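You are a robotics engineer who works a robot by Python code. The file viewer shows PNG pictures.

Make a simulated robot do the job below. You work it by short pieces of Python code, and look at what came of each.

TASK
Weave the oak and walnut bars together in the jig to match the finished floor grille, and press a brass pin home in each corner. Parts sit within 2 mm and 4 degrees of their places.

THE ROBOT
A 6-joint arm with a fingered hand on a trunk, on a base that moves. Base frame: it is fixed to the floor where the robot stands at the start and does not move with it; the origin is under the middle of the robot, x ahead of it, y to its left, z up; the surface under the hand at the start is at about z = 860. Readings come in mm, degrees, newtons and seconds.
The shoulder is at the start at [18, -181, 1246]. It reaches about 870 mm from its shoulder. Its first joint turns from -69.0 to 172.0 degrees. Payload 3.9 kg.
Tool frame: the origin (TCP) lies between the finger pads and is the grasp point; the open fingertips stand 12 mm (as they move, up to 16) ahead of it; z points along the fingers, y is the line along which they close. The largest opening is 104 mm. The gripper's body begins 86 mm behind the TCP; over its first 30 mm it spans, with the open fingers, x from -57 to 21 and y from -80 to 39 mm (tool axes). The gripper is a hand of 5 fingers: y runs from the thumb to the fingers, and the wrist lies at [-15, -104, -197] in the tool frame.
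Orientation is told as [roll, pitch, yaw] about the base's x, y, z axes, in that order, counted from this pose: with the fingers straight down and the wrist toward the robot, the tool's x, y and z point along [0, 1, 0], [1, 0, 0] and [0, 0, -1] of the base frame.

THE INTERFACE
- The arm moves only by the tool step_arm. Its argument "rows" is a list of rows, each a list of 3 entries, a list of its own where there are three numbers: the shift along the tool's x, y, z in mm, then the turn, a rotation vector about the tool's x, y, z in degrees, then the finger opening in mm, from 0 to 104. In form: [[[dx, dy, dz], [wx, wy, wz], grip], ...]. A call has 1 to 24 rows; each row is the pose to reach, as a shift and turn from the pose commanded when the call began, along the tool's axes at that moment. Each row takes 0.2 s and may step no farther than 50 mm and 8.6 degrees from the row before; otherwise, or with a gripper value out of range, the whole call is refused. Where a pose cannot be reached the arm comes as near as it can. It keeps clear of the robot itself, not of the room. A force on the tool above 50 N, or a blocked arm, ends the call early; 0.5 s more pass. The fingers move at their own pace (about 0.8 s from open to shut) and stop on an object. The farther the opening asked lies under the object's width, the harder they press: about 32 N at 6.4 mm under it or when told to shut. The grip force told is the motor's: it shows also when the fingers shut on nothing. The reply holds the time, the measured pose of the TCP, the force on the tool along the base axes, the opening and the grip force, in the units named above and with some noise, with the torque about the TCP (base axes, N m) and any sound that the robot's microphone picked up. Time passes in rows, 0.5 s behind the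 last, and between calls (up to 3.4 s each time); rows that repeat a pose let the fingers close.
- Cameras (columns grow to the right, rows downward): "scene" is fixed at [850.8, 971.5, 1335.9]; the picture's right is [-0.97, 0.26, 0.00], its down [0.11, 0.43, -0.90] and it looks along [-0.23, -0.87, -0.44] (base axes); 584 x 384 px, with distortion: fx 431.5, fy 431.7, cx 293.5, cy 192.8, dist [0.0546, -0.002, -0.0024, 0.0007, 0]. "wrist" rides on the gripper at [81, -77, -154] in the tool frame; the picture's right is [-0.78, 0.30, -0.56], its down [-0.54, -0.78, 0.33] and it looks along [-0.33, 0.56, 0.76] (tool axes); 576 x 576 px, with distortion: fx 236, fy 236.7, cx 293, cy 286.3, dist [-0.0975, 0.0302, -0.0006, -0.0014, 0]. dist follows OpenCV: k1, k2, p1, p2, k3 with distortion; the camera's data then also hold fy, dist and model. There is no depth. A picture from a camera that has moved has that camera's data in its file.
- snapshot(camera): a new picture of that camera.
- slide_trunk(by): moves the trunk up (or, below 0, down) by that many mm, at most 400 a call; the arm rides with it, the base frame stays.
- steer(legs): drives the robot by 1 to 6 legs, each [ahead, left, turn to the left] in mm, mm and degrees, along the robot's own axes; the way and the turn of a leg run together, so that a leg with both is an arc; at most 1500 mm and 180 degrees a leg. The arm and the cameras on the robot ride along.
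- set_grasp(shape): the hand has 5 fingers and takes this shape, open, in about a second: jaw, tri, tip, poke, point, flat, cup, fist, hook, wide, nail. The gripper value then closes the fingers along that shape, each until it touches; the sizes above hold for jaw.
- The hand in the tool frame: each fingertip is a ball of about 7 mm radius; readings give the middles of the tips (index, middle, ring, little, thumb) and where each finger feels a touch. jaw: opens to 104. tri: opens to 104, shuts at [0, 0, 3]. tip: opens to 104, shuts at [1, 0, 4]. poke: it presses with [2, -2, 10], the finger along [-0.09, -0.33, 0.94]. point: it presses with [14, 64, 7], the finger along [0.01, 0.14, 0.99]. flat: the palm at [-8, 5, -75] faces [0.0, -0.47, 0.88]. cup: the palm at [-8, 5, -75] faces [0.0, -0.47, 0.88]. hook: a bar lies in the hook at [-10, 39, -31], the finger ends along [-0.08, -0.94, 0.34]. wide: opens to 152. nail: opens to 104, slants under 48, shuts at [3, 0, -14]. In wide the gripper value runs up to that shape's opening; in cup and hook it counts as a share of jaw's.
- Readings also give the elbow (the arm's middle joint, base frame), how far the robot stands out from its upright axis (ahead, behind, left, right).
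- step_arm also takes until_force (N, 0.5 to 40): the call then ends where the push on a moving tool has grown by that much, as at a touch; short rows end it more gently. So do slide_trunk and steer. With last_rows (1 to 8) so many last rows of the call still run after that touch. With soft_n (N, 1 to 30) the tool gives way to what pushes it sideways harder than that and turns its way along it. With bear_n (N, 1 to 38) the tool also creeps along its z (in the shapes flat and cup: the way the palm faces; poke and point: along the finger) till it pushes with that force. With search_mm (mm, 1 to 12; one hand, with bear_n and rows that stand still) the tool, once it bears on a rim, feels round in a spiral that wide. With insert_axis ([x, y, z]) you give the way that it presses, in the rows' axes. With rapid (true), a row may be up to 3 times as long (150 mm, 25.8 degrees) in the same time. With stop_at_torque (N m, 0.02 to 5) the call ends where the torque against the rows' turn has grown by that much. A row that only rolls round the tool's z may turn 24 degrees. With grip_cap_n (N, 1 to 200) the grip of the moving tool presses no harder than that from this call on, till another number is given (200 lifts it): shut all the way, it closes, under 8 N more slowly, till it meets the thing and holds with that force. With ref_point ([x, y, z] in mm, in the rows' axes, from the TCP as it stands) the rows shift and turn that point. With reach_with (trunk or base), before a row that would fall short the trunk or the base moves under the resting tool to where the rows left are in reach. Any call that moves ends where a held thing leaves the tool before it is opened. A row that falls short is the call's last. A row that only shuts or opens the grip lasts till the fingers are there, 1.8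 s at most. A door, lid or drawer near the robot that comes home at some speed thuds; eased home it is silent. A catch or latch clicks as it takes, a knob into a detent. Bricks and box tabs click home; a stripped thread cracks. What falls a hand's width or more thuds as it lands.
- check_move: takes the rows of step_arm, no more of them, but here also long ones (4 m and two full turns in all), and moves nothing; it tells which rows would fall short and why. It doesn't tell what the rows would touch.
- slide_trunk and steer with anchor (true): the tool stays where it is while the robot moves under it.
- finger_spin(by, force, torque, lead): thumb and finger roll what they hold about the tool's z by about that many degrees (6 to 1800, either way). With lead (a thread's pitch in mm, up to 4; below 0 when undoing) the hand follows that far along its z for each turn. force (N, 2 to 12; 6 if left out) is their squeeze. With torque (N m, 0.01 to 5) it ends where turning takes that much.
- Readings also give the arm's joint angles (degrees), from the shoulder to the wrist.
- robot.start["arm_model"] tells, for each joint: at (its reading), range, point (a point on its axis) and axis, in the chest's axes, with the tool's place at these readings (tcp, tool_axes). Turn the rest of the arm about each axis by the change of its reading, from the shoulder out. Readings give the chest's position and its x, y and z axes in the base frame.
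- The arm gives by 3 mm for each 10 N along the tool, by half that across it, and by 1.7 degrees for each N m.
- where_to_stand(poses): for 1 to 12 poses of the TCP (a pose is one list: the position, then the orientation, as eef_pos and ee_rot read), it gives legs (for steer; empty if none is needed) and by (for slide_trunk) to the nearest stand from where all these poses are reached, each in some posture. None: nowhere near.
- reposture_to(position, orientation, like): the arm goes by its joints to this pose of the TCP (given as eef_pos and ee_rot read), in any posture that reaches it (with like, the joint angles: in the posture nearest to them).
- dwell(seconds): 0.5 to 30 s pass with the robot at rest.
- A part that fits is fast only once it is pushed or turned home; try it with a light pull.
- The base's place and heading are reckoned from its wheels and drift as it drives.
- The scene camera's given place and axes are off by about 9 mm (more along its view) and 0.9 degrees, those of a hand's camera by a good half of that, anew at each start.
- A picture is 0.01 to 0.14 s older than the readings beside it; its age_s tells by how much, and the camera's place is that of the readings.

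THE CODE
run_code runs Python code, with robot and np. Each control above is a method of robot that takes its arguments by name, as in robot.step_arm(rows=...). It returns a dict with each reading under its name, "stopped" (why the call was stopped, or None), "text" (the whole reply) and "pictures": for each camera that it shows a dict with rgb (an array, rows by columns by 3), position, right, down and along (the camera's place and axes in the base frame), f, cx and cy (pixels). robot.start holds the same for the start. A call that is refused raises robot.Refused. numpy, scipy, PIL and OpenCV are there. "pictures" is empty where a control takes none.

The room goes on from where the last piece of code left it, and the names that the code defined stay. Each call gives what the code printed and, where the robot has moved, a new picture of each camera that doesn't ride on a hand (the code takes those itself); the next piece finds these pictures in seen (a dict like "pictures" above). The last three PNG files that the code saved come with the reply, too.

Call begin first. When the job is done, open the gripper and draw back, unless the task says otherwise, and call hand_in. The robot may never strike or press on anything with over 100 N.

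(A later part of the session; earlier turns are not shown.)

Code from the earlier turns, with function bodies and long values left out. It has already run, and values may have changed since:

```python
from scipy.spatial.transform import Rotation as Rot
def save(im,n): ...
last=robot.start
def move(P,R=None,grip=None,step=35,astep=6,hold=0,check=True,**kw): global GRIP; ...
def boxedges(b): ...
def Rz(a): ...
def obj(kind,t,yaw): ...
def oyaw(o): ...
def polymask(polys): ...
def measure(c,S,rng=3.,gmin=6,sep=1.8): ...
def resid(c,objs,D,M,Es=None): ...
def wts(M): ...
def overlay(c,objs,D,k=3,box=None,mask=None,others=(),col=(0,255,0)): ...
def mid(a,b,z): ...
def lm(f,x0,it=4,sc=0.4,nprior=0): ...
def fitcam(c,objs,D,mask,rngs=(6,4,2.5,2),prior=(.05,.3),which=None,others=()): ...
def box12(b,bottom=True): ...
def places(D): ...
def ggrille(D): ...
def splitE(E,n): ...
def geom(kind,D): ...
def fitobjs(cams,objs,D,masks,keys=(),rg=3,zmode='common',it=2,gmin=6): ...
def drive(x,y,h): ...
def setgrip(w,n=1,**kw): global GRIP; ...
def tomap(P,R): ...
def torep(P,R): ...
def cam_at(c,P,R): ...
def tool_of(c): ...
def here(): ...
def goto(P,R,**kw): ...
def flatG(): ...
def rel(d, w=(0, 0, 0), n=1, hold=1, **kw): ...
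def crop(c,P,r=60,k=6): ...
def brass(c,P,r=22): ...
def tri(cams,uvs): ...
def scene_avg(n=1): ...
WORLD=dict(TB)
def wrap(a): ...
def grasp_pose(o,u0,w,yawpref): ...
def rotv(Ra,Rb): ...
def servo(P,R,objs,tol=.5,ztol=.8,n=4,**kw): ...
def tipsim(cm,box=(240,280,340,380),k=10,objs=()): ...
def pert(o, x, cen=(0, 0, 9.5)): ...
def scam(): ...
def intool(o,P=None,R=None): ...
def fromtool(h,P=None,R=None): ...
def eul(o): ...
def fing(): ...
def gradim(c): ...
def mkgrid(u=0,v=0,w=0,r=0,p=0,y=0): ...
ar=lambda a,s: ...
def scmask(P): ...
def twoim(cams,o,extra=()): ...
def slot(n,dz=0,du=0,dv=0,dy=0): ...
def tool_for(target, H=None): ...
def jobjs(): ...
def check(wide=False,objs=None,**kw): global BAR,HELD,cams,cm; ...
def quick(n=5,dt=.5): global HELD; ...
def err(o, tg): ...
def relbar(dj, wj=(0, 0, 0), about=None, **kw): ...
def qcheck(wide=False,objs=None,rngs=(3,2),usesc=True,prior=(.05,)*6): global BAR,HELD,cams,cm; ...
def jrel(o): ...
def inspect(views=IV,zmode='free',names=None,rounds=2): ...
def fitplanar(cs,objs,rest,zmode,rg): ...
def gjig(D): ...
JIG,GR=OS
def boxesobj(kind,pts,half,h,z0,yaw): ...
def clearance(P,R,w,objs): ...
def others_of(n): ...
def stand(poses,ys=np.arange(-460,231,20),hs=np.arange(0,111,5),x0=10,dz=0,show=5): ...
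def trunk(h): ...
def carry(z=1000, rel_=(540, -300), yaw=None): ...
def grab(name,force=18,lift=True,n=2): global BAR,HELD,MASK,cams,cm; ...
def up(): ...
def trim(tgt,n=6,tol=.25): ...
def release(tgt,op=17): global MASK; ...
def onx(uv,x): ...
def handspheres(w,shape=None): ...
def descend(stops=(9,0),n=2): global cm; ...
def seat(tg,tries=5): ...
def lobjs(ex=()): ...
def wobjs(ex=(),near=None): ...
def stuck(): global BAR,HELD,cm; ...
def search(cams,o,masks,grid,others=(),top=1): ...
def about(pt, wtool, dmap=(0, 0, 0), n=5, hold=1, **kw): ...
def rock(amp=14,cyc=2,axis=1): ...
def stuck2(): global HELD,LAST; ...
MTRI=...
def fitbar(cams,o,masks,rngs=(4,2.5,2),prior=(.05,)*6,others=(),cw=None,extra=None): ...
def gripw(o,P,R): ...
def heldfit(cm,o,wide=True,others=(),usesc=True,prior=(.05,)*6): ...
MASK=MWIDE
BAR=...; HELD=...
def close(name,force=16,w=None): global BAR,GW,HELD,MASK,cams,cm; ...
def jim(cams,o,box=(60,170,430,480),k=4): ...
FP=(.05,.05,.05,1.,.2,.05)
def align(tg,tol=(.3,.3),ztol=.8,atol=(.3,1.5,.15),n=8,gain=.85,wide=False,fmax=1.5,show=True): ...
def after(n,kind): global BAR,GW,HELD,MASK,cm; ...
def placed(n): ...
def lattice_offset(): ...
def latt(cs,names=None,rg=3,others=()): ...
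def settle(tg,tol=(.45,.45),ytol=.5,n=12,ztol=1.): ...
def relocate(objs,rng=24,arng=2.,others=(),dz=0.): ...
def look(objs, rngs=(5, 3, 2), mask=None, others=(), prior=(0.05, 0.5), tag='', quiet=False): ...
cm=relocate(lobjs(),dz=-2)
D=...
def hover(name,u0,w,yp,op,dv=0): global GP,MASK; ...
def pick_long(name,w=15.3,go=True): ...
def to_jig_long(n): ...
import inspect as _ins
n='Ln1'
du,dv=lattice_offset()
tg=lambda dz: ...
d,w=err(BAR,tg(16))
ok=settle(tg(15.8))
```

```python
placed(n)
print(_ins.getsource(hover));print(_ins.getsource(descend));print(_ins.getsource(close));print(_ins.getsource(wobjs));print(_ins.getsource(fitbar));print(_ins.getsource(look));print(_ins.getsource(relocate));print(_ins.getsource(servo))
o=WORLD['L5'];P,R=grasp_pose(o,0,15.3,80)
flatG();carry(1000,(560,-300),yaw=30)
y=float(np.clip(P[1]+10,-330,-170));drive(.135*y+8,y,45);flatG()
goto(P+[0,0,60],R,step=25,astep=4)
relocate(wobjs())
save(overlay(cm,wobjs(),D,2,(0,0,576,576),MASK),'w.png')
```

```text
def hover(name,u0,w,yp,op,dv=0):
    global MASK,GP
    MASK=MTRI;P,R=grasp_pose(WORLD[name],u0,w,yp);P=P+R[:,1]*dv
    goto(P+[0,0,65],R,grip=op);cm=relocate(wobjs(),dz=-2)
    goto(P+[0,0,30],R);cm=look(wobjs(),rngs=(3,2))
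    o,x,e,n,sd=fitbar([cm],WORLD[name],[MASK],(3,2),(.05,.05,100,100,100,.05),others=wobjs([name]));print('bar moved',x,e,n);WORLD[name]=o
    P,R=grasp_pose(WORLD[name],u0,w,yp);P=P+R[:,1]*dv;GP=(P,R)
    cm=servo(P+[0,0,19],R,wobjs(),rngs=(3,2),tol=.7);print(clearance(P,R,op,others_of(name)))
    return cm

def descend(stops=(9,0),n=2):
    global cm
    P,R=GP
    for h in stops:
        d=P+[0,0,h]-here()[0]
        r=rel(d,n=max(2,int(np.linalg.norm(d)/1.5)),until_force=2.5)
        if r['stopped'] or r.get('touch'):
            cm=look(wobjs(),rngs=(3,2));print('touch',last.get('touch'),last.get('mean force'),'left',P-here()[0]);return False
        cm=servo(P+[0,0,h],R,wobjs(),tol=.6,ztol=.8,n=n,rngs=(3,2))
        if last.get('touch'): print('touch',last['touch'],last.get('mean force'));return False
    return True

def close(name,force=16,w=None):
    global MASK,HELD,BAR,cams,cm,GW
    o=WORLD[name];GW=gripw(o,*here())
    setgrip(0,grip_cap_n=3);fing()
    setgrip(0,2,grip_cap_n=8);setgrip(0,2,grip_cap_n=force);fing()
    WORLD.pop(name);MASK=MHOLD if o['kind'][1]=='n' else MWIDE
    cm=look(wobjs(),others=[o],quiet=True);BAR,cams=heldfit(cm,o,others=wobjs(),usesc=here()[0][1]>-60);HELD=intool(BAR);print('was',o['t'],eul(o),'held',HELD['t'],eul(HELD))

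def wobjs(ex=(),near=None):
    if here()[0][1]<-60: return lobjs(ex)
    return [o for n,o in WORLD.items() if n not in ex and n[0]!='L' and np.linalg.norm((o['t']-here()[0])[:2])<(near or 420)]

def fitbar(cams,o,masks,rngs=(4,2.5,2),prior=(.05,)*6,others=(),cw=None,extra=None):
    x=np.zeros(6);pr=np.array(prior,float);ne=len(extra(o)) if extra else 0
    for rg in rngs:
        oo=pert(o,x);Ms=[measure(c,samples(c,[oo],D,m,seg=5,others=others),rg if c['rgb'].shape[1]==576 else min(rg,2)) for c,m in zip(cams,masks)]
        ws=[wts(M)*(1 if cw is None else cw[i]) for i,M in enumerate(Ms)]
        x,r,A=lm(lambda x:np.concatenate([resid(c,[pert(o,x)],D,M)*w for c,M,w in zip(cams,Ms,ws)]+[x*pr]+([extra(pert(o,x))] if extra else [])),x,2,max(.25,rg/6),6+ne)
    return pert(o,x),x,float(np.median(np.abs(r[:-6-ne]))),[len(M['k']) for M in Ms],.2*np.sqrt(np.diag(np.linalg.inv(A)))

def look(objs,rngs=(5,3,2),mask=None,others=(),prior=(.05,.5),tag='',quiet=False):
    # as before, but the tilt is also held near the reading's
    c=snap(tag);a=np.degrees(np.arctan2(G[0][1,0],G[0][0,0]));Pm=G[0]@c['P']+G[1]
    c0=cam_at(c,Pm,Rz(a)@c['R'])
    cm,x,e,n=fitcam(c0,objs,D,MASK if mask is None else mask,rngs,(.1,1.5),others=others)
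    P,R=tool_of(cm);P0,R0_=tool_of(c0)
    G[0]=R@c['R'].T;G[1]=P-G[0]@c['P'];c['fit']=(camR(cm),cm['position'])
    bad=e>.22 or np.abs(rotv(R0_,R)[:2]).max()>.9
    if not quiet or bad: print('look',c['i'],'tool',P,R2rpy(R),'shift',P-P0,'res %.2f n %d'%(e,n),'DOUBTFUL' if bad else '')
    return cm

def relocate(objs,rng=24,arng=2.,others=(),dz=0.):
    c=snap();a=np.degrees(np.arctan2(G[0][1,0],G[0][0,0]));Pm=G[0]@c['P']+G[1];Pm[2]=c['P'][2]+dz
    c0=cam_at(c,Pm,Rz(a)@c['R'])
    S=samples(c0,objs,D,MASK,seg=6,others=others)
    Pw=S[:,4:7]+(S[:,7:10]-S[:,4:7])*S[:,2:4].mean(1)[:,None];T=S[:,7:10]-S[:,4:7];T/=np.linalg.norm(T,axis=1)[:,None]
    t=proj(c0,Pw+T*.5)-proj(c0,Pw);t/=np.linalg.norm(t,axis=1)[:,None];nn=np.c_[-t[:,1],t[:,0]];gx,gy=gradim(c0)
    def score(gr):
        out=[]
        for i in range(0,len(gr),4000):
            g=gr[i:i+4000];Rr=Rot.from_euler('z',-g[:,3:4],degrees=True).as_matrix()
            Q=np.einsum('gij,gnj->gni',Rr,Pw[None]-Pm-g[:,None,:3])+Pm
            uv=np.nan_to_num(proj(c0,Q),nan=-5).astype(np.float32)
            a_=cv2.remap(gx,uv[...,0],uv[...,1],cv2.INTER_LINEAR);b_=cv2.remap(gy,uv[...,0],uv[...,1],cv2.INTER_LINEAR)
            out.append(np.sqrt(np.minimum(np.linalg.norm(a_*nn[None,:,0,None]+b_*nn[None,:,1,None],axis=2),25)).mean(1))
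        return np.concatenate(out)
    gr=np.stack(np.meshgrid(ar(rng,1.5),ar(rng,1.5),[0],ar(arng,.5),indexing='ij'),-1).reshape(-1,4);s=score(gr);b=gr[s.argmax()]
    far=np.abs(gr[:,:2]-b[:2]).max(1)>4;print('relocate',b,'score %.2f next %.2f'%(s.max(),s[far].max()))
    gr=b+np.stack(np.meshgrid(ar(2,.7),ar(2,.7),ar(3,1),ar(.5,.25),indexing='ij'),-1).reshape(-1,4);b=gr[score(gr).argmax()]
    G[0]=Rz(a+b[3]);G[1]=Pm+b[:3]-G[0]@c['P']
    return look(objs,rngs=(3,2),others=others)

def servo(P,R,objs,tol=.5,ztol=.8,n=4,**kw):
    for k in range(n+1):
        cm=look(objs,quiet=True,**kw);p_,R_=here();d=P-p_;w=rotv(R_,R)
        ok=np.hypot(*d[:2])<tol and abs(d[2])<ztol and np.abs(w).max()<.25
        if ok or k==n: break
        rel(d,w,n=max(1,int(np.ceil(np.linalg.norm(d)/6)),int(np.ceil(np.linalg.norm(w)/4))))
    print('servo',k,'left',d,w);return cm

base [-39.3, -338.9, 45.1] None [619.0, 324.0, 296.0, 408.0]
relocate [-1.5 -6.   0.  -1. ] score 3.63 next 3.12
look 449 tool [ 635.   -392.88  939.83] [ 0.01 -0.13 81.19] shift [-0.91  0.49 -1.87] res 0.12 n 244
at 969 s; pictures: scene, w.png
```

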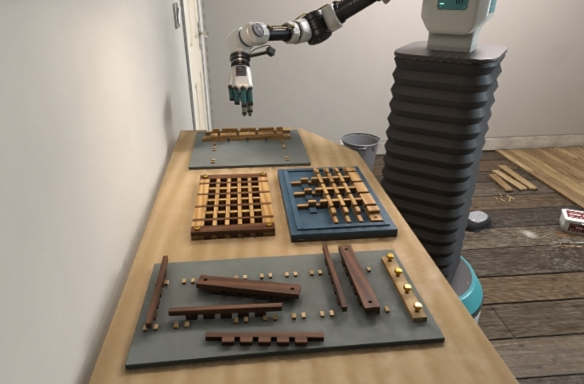

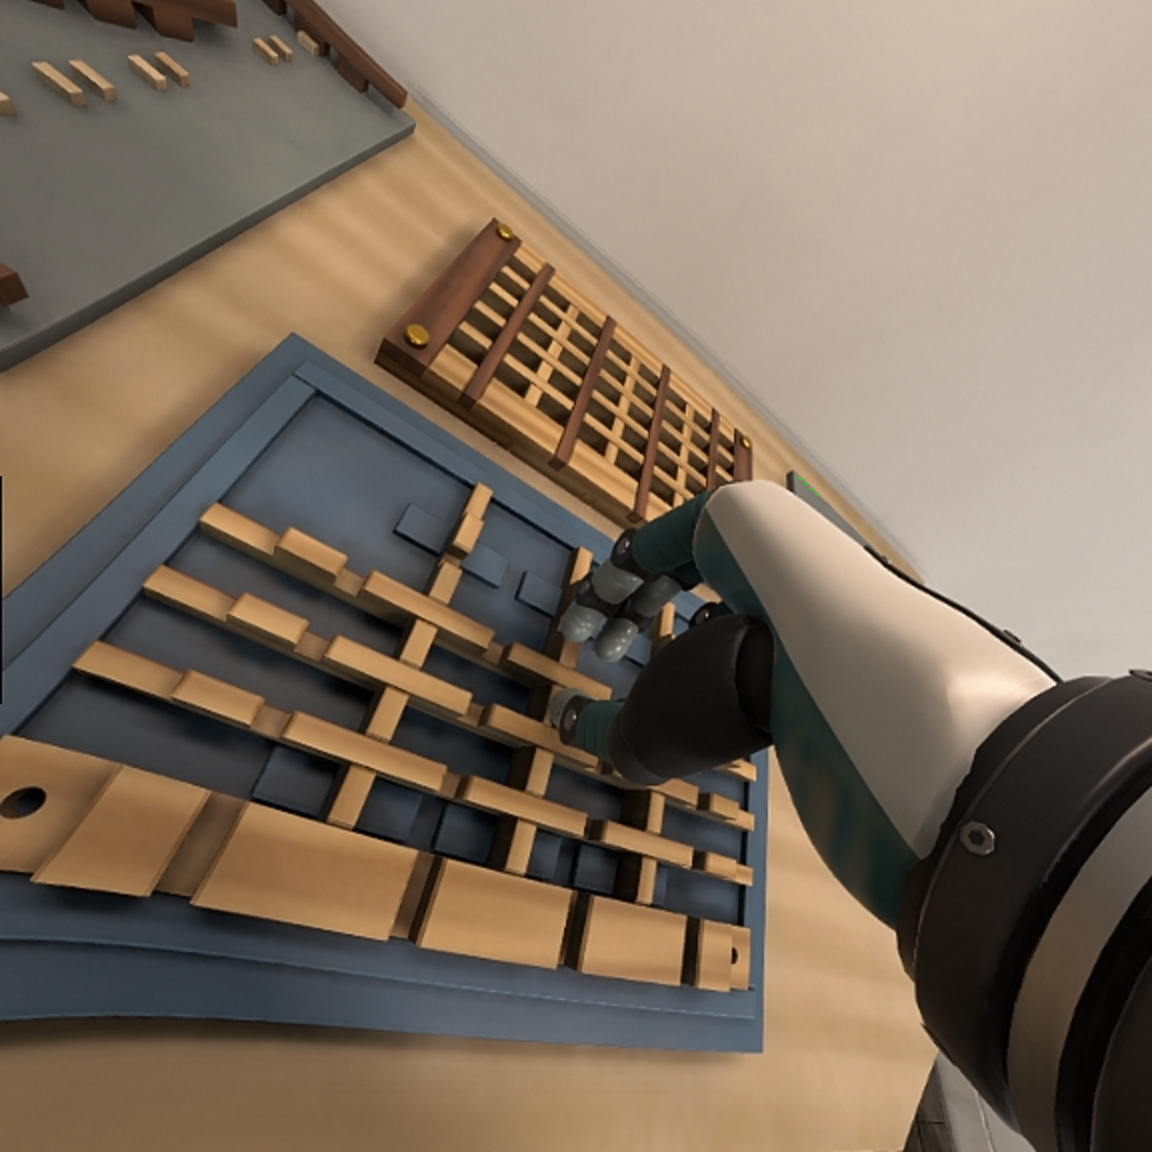

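```python
cm=look(wobjs(),rngs=(3,2))
for k in ['L4','L5']:
    o,x,e,n_,sd=fitbar([cm],WORLD[k],[MASK],(3,2),(.05,.05,100,100,100,.05),others=wobjs([k]));print(k,x,e,n_)
save(overlay(cm,wobjs(),D,2,(0,0,576,576),MASK),'w.png')
```

```text
look 450 tool [ 634.94 -392.89  939.82] [-0.   -0.13 81.17] shift [-0.05 -0.01 -0.01] res 0.12 n 246 
L4 [-0.03 -0.02 -0.   -0.   -0.   -0.02] 0.10295458363908241 [100]
L5 [ 0.16  0.14 -0.    0.   -0.   -0.  ] 0.14926911322624087 [97]
at 969 s; pictures: scene, w.png
```

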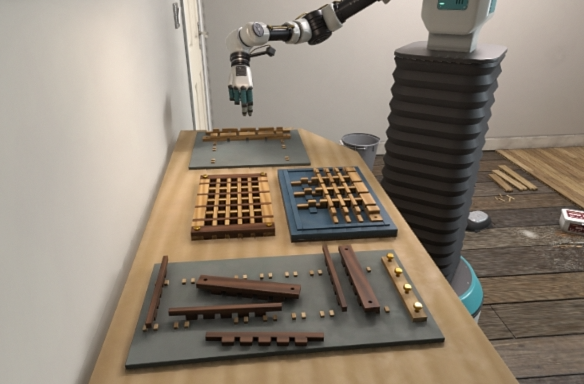

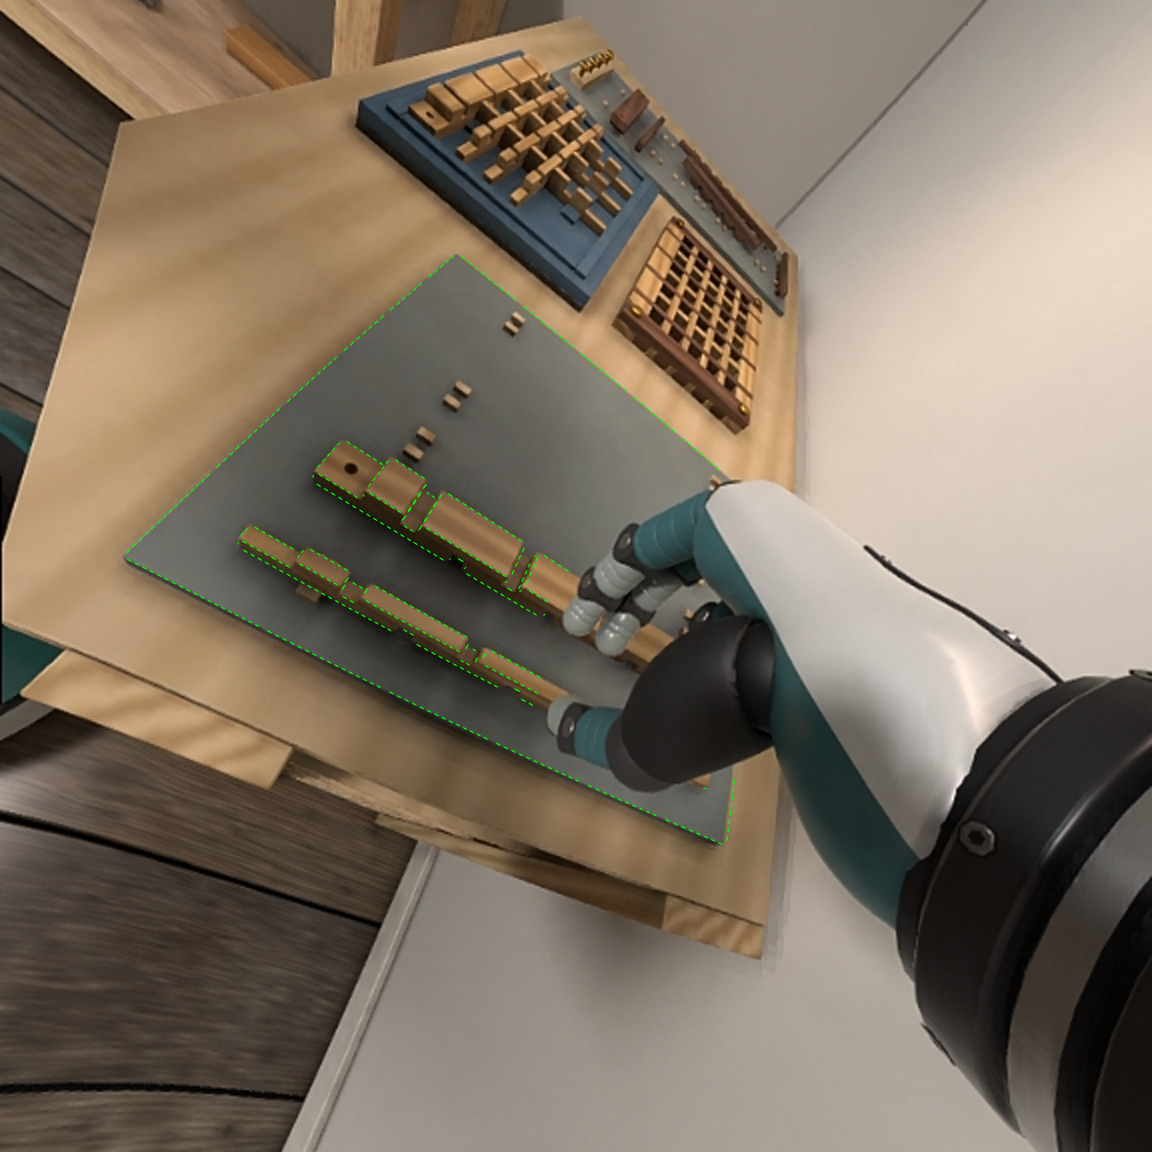

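```python
print(pick_long('L5',go=False))
```

```text
relocate [ 1.5 -1.5  0.   0. ] score 3.83 next 3.24
look 452 tool [ 635.51 -387.32  950.58] [-0.44 -0.08 82.14] shift [-1.26  0.57 -1.72] res 0.14 n 243 
look 453 tool [ 636.3  -388.53  915.02] [-0.04 -0.08 81.66] shift [-0.47  0.7   1.44] res 0.20 n 273 
bar moved [-0.16  0.17 -0.    0.   -0.    0.01] 0.14437040121424355 [111]
servo 3 left [0.63 0.17 0.02] [-0.09 -0.12  0.25]
{'L4': 4.8, 'LT': 6.5}
servo 2 left [ 0.   -0.21 -1.38] [ 0.28 -0.51 -0.28]
servo 2 left [ 0.01  0.47 -0.29] [-0.13 -0.    0.22]
w 3.9 ff 3.0 [[8.7, 9.5, 5.5], [-8.7, 9.7, 3.5], [0.0, -11.4, 2.1]] [[9.1, 3.2, 4.9], [-8.5, 3.6, 4.5], None, None, [0.0, -5.4, 2.7]] F [0.5, 0.2, 0.5]
w 4.1 ff 15.6 [[10.1, 7.8, 4.4], [-8.4, 8.1, 3.2], [0.2, -9.9, 2.8]] [[9.9, 3.1, 4.5], [-9.2, 2.2, 3.4], None, None, [0.4, -5.1, 2.2]] F [0.3, 1.5, 0.2]
bar [ 635.72 -387.89  865.81] [-0.09 -0.22 -8.18] res 0.11 [95] sd [0.09 0.08 0.16 0.27 0.13 0.06] w 15.8
was [ 635.88 -387.62  866.3 ] [ 0.   -0.   -8.07] held [ 0.76 -0.7  19.43] [179.74   0.27 179.83]
[0.4, 0.1, 0.7]
[ 0.75 -1.55 19.28] [176.99   1.8  176.89]
w 4.8 ff 16.2 [[10.7, 6.8, 4.1], [-8.8, 9.2, 3.0], [0.2, -9.9, 2.8]] [[9.2, 3.0, 3.7], [-9.7, 4.2, 3.1], None, None, [0.1, -4.3, 2.0]] F [-0.4, 0.3, 0.3]
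True
at 992 s; pictures: scene, w.png
```

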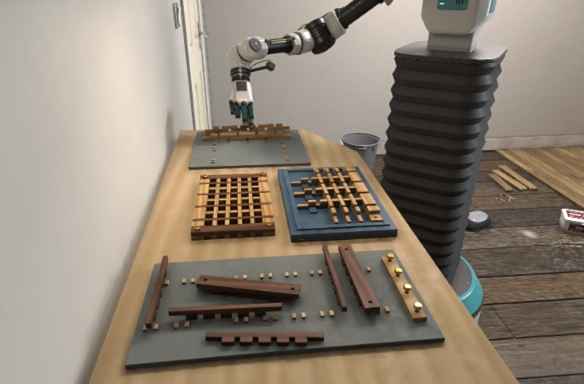

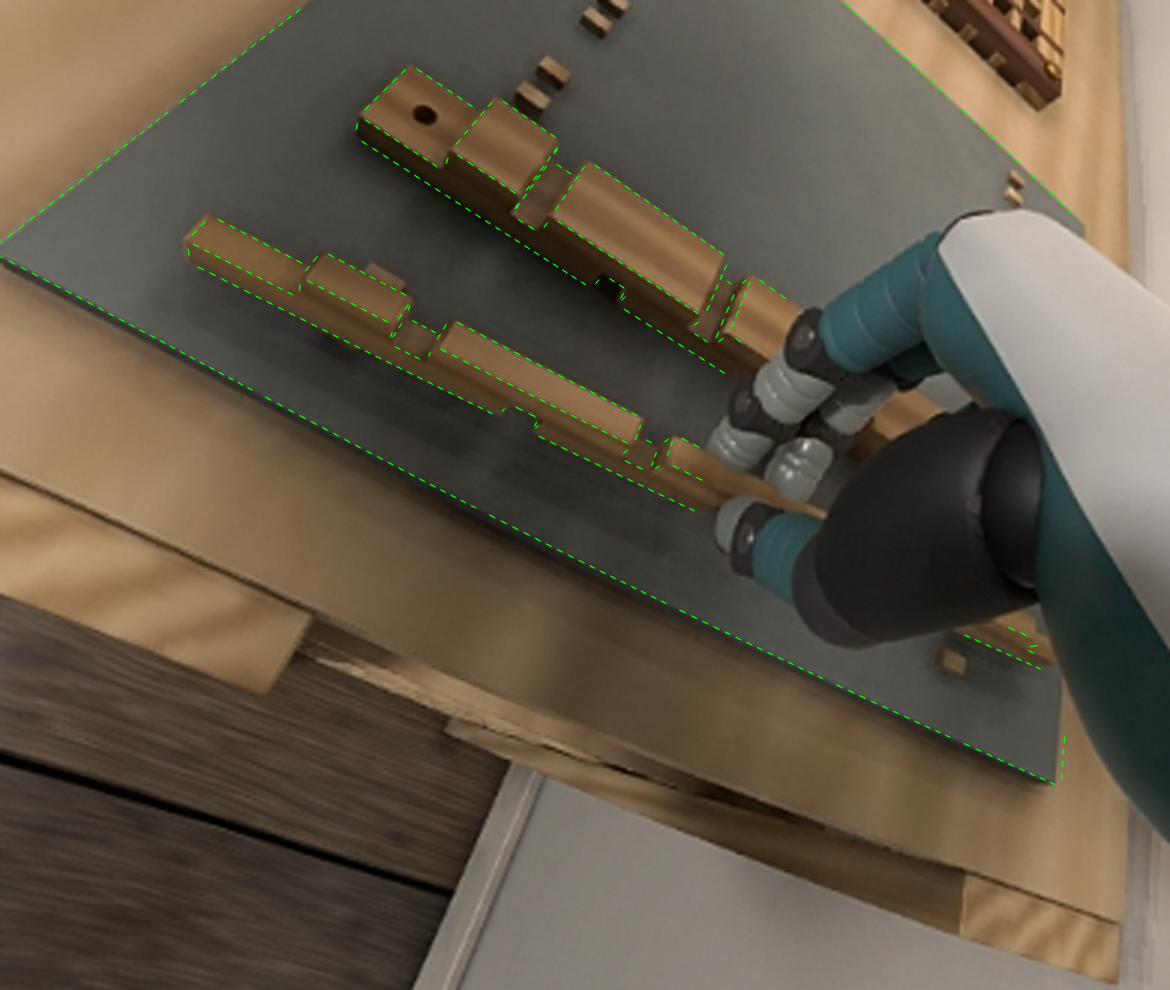

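```python
n='Ln0'; to_jig_long(n); du,dv=lattice_offset(); print(du,dv)
tg=lambda dz:slot(n,dz,du,dv)
align(tg(26),tol=.7,ztol=1.5,atol=(.4,1.5,.4),n=5,wide=True)
ok=align(tg(22),tol=.5,ztol=1.2,atol=(.4,1.5,.35),n=8,wide=True)
print(ok,HELD['t'],eul(HELD));fing()
save(overlay(cm,[BAR]+jobjs(),D,3,(40,170,430,500),MASK),'w.png')
```

```text
STOP stopped in row 3: the held thing left the tool; the commanded pose is now the measured one
base [-58.2, 105.7, 40.4] None [500.0, 305.0, 284.0, 616.0]
relocate [0.  4.5 0.  0.5] score 4.19 next 3.46
look 467 tool [567.02 126.43 967.16] [  1.98  -2.72 -10.16] shift [ 0.5  -0.01  0.26] res 0.17 n 987 
look 468 tool [567.01 126.34 967.14] [  1.99  -2.71 -10.15] shift [-0.01  0.01  0.07] res 0.17 n 977 
bar [570.16 127.83 948.13] [  13.92    0.68 -104.45] res 0.43 [72, 1] sd [0.16 0.08 0.19 0.3  0.25 0.07] w 15.6
   held [ 1.36  1.94 19.18] [-168.63    1.52 -175.68]
w 0.0 ff 16.6 [[9.0, 3.1, 4.6], [-8.2, 2.9, 4.1], [-0.1, -2.4, 1.9]] None F [-0.8, 0.3, -0.3]
0.15728725723505182 -0.12544781178798312
0 err [ -0.26   9.81 -47.39] [28.45 -6.31  2.69] F [ 0.   -0.07 -0.15]
1 err [ 3.9   8.02 -9.49] [21.41  2.7   7.15] F [ 0.07 -0.06  0.27]
2 err [ 1.75 -1.33 -2.07] [29.58  0.99 -3.62] F [ 0.03  0.42 -0.4 ]
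3 err [ 0.78 -3.81  2.14] [ 25.53   4.68 -11.32] F [-0.21  0.28 -0.15]
4 err [ 2.2  -3.56  2.54] [ 23.26   2.61 -13.86] F [ 0.31 -0.05 -0.26]
5 err [ 1.5  -3.81  0.59] [ 19.24  -3.61 -13.85] F [-0.63  0.22  0.14]
0 err [ 0.81 -7.19 -5.31] [  3.61 -11.93 -23.41] F [-0.19  0.27  0.2 ]
1 err [ 1.17 -6.27  1.5 ] [  2.31  -4.43 -22.62] F [-0.78  0.17  0.09]
2 err [-1.22 -3.9   4.8 ] [ 15.12   1.81 -17.21] F [-0.05  0.15  0.26]
3 err [ 1.03 -4.26 -5.97] [ -4.15  -4.13 -15.73] F [ 0.1  -0.03  0.16]
4 err [ 3.11 -5.09 -1.82] [ -3.8   -2.76 -15.59] F [0.19 0.38 0.06]
5 err [ 2.29 -5.69 -1.06] [ -3.34  -3.42 -15.7 ] F [-0.07  0.5  -0.07]
6 err [-0.49 -5.43  2.96] [  3.52  -2.79 -17.61] F [-0.31  0.08 -0.52]
7 err [ 1.72 -3.79 -0.11] [ -1.52  -4.13 -17.57] F [-0.17 -0.23  0.16]
8 err [ 3.74 -3.47 -1.71] [ -3.46  -4.69 -17.21] F [-0.29  0.24 -0.21]
False [-39.28  -9.72  16.14] [158.34  31.25  79.7 ]
w 0.0 ff 16.1 [[9.0, 3.1, 4.6], [-8.2, 2.9, 4.1], [-0.1, -2.4, 1.9]] None F [1.2, -0.4, 0.5]
at 1027 s; pictures: scene, w.png
```

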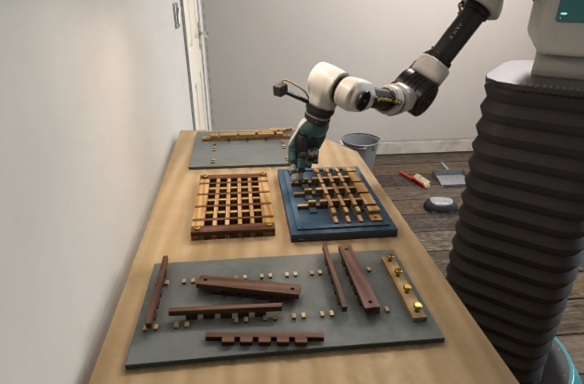

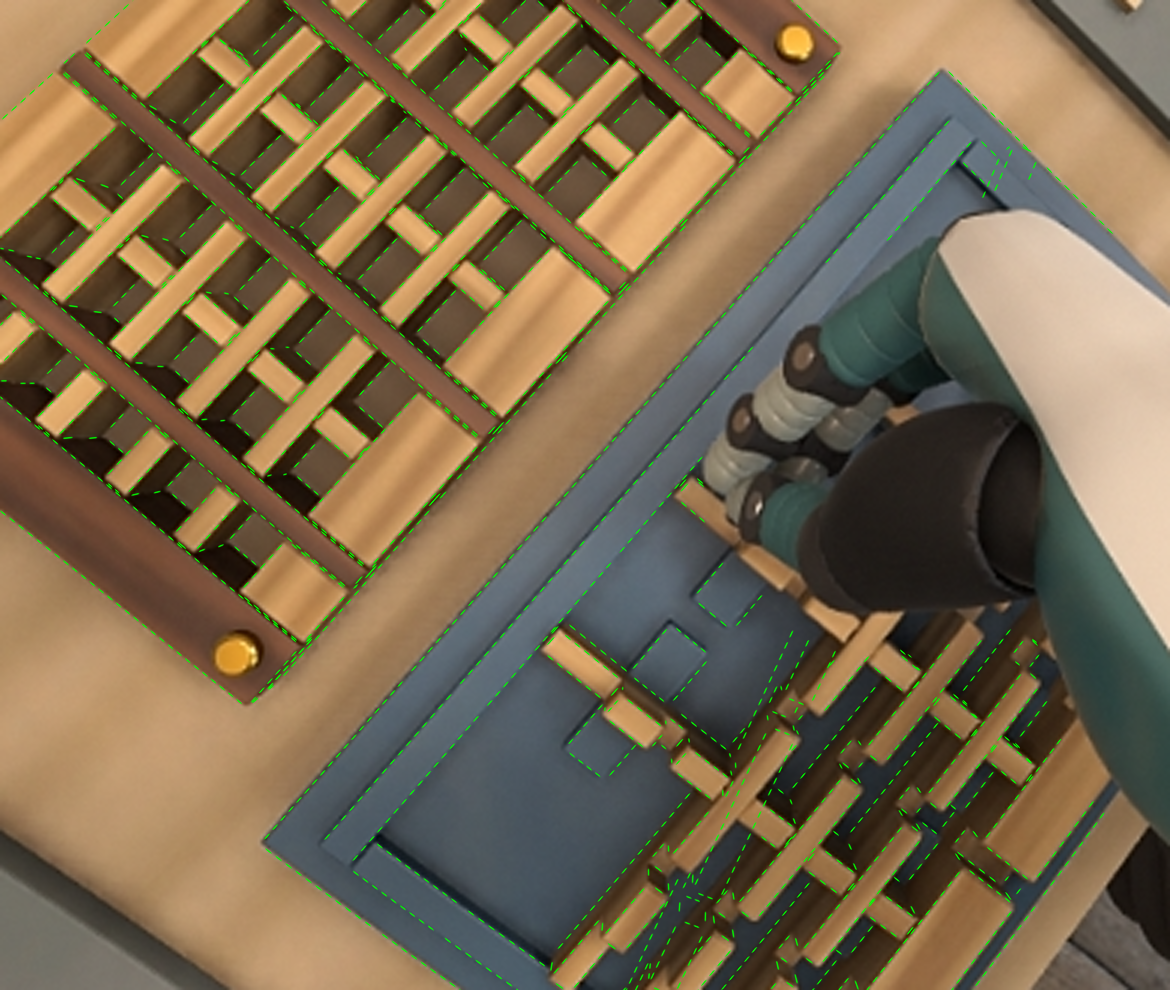

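```python
print(last['text'][:900])
rel([0,0,60],n=6)
HELD=None;GW=None;MASK=MTRI
from PIL import Image
im=Image.fromarray(seen['scene']['rgb']).crop((170,105,330,185)).resize((1280,640),Image.LANCZOS);im.save('s.png')
```

```text
time_s: 1027.1
eef_pos: [598.2, 93.9, 920.0]
ee_rot: [14.6, 28.6, -81.7]
force: [1.2, -0.4, 0.5]
mean force: [-0.29, 0.24, -0.21]
moment: [0.0, -0.02, 0.01]
grip_width: 0.0
finger_force: 16.1
shape: tri
fingertips: [[9.0, 3.1, 4.6], [-8.2, 2.9, 4.1], [-24.9, -3.8, -66.5], [-36.6, -5.3, -70.3], [-0.1, -2.4, 1.9]]
joint angles: [22.2, 22.4, 0.0, 82.2, 7.4, -98.7, 123.9]
elbow: [251.0, -32.1, 1069.4]
trunk travel left (down, up): [-446.0, 11.0]
robot x, y, heading: [-58.2, 105.6, 40.4]
stands out: [517.0, 304.0, 284.0, 497.0]
chest position: [-82.0, 81.7, 1343.6]
chest axes: [[0.7634, 0.6459, -0.0015], [-0.6459, 0.7634, 0.0031], [0.0032, -0.0014, 1.0]]
at 1029 s; pictures: scene, s.png
```

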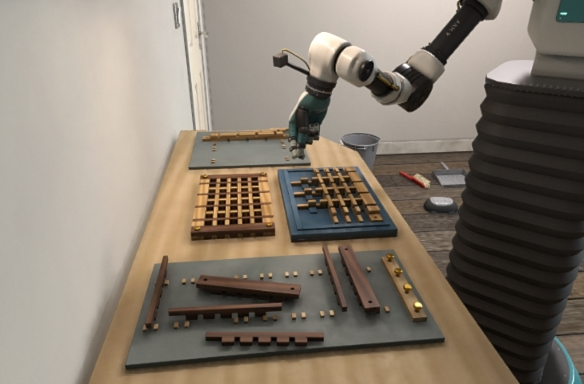

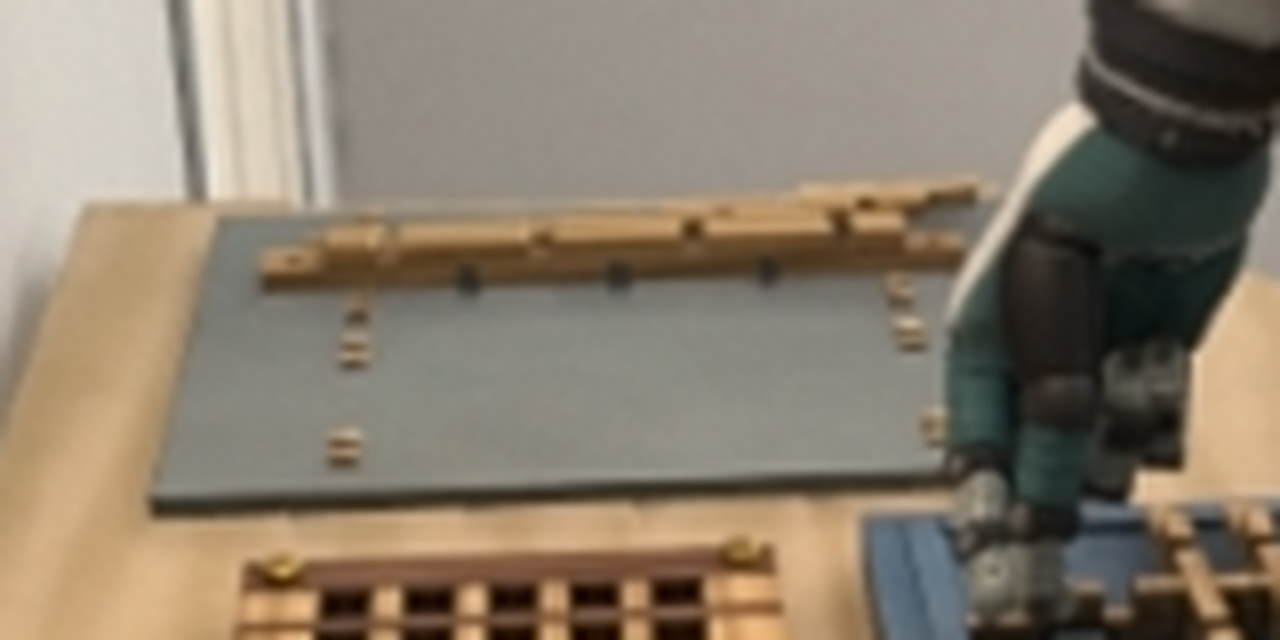

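```python
class Lost(Exception): pass
def upd(r):
    global last
    if 'eef_pos' in r: last=r
    if r.get('stopped') and 'left the tool' in r['stopped']: raise Lost(r['stopped'])
    return r
_align0=align
def holding():
    t=last.get('touch');return bool(t) and t[4] is not None and (t[0] is not None or t[1] is not None)
def align(tg,tol=(.3,.3),ztol=.8,atol=(.3,1.5,.15),n=8,gain=.85,wide=False,fmax=1.5,show=True):
    tol=np.broadcast_to(tol,2)
    for k in range(n+1):
        if not holding(): raise Lost('no touch')
        H0=HELD;qcheck(wide,prior=(.05,)*6 if wide else FP)
        if not wide and np.abs(rotv(H0['R'],HELD['R'])).max()>1.5: qcheck(True)
        d,w=err(BAR,tg);F=np.array(last.get('mean force',last['force']))
        if show: print(k,'err',d,w,'F',F)
        if np.abs(w).max()>10: raise Lost('odd fit')
        wb=np.abs(BAR['R'].T@JIG['R']@w)
        if (np.abs(d[:2])<tol).all() and abs(d[2])<ztol and wb[0]<atol[1] and wb[1]<atol[0] and wb[2]<atol[2]: return True
        if F[2]>fmax: print('contact',last.get('touch'));return False
        if k<n:
            wl=BAR['R'].T@JIG['R']@w;wl=np.clip(wl*[.7,.8,.85],[-3,-3,-8],[3,3,8]);wl[np.abs(wl)<[.4,.1,.05]]=0
            relbar(d*gain,JIG['R'].T@BAR['R']@wl)
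    return False
flatG()
move([570,100,1000],-10,grip=24,step=25,astep=5);print(last['joint angles'])
carry(1000,(560,-300),yaw=30);print(last['joint angles'])
drive(.135*-330+8,-330,45);flatG()
goto([636,-380,950],81.9,step=25,astep=4)
cm=relocate(wobjs())
save(overlay(cm,wobjs(),D,2,(0,0,576,576),MASK),'w.png')
```

```text
[17.9, 19.8, 0.0, 100.9, -7.8, -94.1, 45.7]
[31.0, 18.9, 0.0, 88.9, 36.1, -87.0, -26.1]
base [-48.5, -326.7, 45.2] None [624.0, 321.0, 291.0, 407.0]
relocate [-4.5 -9.   0.  -0.5] score 3.56 next 2.97
look 485 tool [ 631.09 -386.71  946.13] [-0.14 -0.21 80.92] shift [-0.48 -0.17 -0.57] res 0.13 n 172
at 1044 s; pictures: scene, w.png
```

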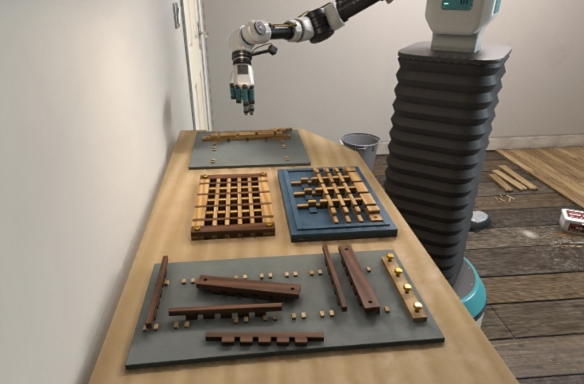

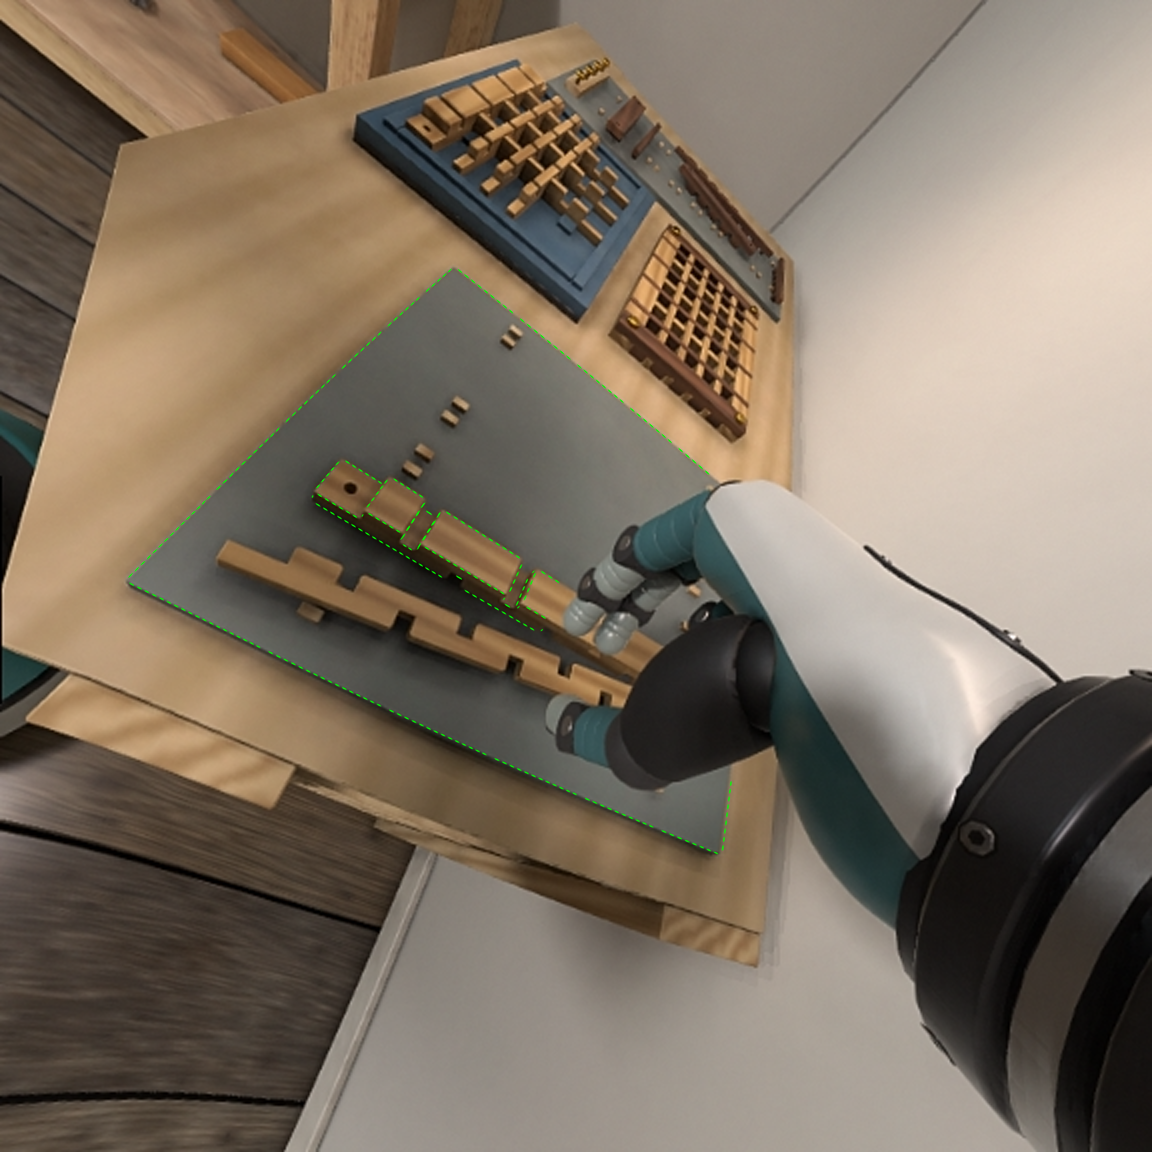

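```python
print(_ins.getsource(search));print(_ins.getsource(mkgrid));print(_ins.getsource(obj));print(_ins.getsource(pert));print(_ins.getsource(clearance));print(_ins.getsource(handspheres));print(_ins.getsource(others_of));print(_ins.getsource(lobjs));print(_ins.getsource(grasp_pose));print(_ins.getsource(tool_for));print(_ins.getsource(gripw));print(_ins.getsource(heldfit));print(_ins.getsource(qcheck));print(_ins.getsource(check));print(D)
c1=cm
goto([690,-370,950],81.9);c2=look(wobjs(),rngs=(4,3,2))
goto([740,-400,945],75);c3=look(wobjs(),rngs=(4,3,2))
save(overlay(c2,wobjs(),D,2,(0,100,500,500),MASK),'w2.png');save(overlay(c3,wobjs(),D,2,(0,100,500,500),MASK),'w3.png')
```

```text
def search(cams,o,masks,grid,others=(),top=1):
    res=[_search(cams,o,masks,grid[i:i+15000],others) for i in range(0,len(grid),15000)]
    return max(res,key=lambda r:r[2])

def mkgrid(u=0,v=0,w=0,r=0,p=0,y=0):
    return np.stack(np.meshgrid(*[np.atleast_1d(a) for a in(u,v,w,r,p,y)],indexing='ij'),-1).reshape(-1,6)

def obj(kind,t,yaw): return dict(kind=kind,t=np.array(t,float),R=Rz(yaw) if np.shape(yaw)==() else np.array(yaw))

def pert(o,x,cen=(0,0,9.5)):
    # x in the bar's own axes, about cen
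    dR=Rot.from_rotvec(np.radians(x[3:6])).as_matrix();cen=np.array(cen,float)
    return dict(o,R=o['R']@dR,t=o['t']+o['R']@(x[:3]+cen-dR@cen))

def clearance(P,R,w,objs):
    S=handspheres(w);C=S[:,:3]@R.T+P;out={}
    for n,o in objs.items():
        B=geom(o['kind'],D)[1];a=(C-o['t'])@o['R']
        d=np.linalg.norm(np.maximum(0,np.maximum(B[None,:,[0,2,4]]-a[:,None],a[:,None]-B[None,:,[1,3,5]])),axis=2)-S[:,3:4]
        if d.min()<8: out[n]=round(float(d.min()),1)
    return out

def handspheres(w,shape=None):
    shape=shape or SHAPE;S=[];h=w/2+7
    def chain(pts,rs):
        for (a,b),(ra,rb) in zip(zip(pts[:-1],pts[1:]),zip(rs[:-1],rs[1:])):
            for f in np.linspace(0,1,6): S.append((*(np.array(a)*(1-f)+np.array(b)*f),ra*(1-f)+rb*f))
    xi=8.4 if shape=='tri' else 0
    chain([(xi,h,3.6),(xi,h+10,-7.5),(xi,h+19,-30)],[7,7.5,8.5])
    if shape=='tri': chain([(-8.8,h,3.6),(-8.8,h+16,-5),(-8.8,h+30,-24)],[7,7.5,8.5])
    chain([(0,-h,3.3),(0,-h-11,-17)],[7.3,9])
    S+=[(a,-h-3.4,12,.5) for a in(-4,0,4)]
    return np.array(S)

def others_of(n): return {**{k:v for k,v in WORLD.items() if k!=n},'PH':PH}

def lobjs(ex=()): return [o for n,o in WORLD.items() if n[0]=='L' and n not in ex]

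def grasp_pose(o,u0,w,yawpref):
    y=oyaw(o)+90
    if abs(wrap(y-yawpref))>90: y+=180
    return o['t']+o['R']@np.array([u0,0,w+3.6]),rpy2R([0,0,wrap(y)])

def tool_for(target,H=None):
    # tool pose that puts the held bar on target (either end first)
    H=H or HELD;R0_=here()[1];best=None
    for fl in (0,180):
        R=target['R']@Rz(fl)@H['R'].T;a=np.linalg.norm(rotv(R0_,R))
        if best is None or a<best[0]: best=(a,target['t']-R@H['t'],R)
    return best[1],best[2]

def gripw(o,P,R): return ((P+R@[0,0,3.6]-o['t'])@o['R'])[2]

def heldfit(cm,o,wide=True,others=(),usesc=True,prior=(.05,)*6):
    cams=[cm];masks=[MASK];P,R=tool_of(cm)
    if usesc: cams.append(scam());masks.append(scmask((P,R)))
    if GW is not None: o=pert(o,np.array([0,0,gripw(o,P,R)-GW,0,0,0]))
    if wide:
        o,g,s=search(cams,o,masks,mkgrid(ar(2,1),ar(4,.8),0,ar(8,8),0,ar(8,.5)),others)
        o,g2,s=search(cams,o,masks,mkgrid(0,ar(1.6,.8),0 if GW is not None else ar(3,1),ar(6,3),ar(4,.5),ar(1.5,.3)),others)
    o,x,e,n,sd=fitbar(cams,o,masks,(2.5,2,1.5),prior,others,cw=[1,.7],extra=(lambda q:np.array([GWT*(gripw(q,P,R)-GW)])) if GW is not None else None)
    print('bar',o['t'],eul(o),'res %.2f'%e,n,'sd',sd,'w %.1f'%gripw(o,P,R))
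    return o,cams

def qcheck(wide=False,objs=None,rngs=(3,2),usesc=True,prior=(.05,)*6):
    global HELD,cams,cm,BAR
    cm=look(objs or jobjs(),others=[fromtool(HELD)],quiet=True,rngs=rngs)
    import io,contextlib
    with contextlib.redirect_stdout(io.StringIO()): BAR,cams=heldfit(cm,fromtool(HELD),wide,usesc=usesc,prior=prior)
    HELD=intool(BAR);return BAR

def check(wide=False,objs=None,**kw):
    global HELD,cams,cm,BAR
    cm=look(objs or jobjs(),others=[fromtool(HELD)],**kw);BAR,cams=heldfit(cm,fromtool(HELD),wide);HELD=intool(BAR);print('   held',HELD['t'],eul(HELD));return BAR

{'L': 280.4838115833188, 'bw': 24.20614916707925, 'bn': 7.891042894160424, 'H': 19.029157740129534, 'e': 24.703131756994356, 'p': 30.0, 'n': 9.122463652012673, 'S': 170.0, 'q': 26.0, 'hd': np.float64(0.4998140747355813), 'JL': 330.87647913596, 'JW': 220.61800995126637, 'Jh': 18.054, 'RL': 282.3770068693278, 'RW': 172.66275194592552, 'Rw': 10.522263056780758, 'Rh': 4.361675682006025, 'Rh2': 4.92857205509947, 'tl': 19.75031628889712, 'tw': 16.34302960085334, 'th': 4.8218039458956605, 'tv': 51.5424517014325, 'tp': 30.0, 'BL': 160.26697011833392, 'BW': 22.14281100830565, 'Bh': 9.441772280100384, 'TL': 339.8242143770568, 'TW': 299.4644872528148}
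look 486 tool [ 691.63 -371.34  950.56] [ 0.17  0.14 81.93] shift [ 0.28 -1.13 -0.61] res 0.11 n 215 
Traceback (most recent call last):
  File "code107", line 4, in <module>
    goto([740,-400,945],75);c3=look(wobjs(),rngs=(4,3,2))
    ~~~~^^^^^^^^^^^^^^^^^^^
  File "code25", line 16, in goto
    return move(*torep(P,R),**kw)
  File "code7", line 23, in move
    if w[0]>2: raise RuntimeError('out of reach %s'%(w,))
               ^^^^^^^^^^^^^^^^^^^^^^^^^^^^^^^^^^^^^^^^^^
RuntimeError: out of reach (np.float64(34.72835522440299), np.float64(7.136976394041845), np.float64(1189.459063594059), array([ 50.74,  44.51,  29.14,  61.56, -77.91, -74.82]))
at 1046 s; pictures: scene
```

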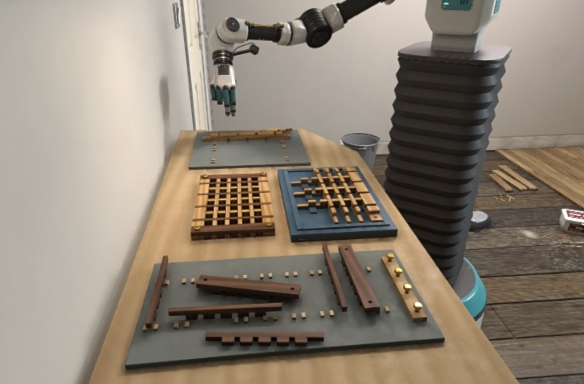

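```python
goto([660,-330,945],60);c3=look(wobjs(),rngs=(4,3,2))
goto([640,-380,945],20);c4=look(wobjs(),rngs=(4,3,2))
o0=obj('Ln',[630,-385,873],Rz(0)@Rot.from_euler('x',-90,degrees=True).as_matrix())
best=None
for yaw in np.arange(-8,8,1.):
    o=dict(o0,R=Rz(yaw)@o0['R'])
    r=search([c1,c2,c3,c4],o,[MASK]*4,mkgrid(ar(16,2),ar(3,3),ar(16,2),0,0,ar(3,1.5)),wobjs())
    if best is None or r[2]>best[2]: best=r
print(best[1],best[2])
o,x,e,n_,sd=fitbar([c1,c2,c3,c4],best[0],[MASK]*4,(4,3,2),others=wobjs());print(o['t'],eul(o),e,n_,sd)
L5=o
save(overlay(c2,wobjs()+[o],D,2,(0,100,500,500),MASK),'w2.png');save(overlay(c3,wobjs()+[o],D,2,(0,100,500,500),MASK),'w3.png');save(overlay(c4,wobjs()+[o],D,2,(0,100,500,500),MASK),'w4.png')
```

```text
look 487 tool [ 659.94 -331.11  945.24] [ 0.13 -0.34 60.31] shift [0.33 0.87 1.6 ] res 0.12 n 197 
look 488 tool [ 637.18 -379.56  946.94] [-0.29  0.03 20.16] shift [ 0.41 -0.23  0.33] res 0.08 n 241 
[0.  0.  8.  0.  0.  1.5] 3746.545525633361
[ 629.4  -377.59  873.97] [-91.17   1.19  -0.53] 0.1169581535515454 [99, 159, 111, 66] [0.03 0.07 0.02 0.23 0.01 0.05]
at 1050 s; pictures: scene, w2.png, w3.png, w4.png
```

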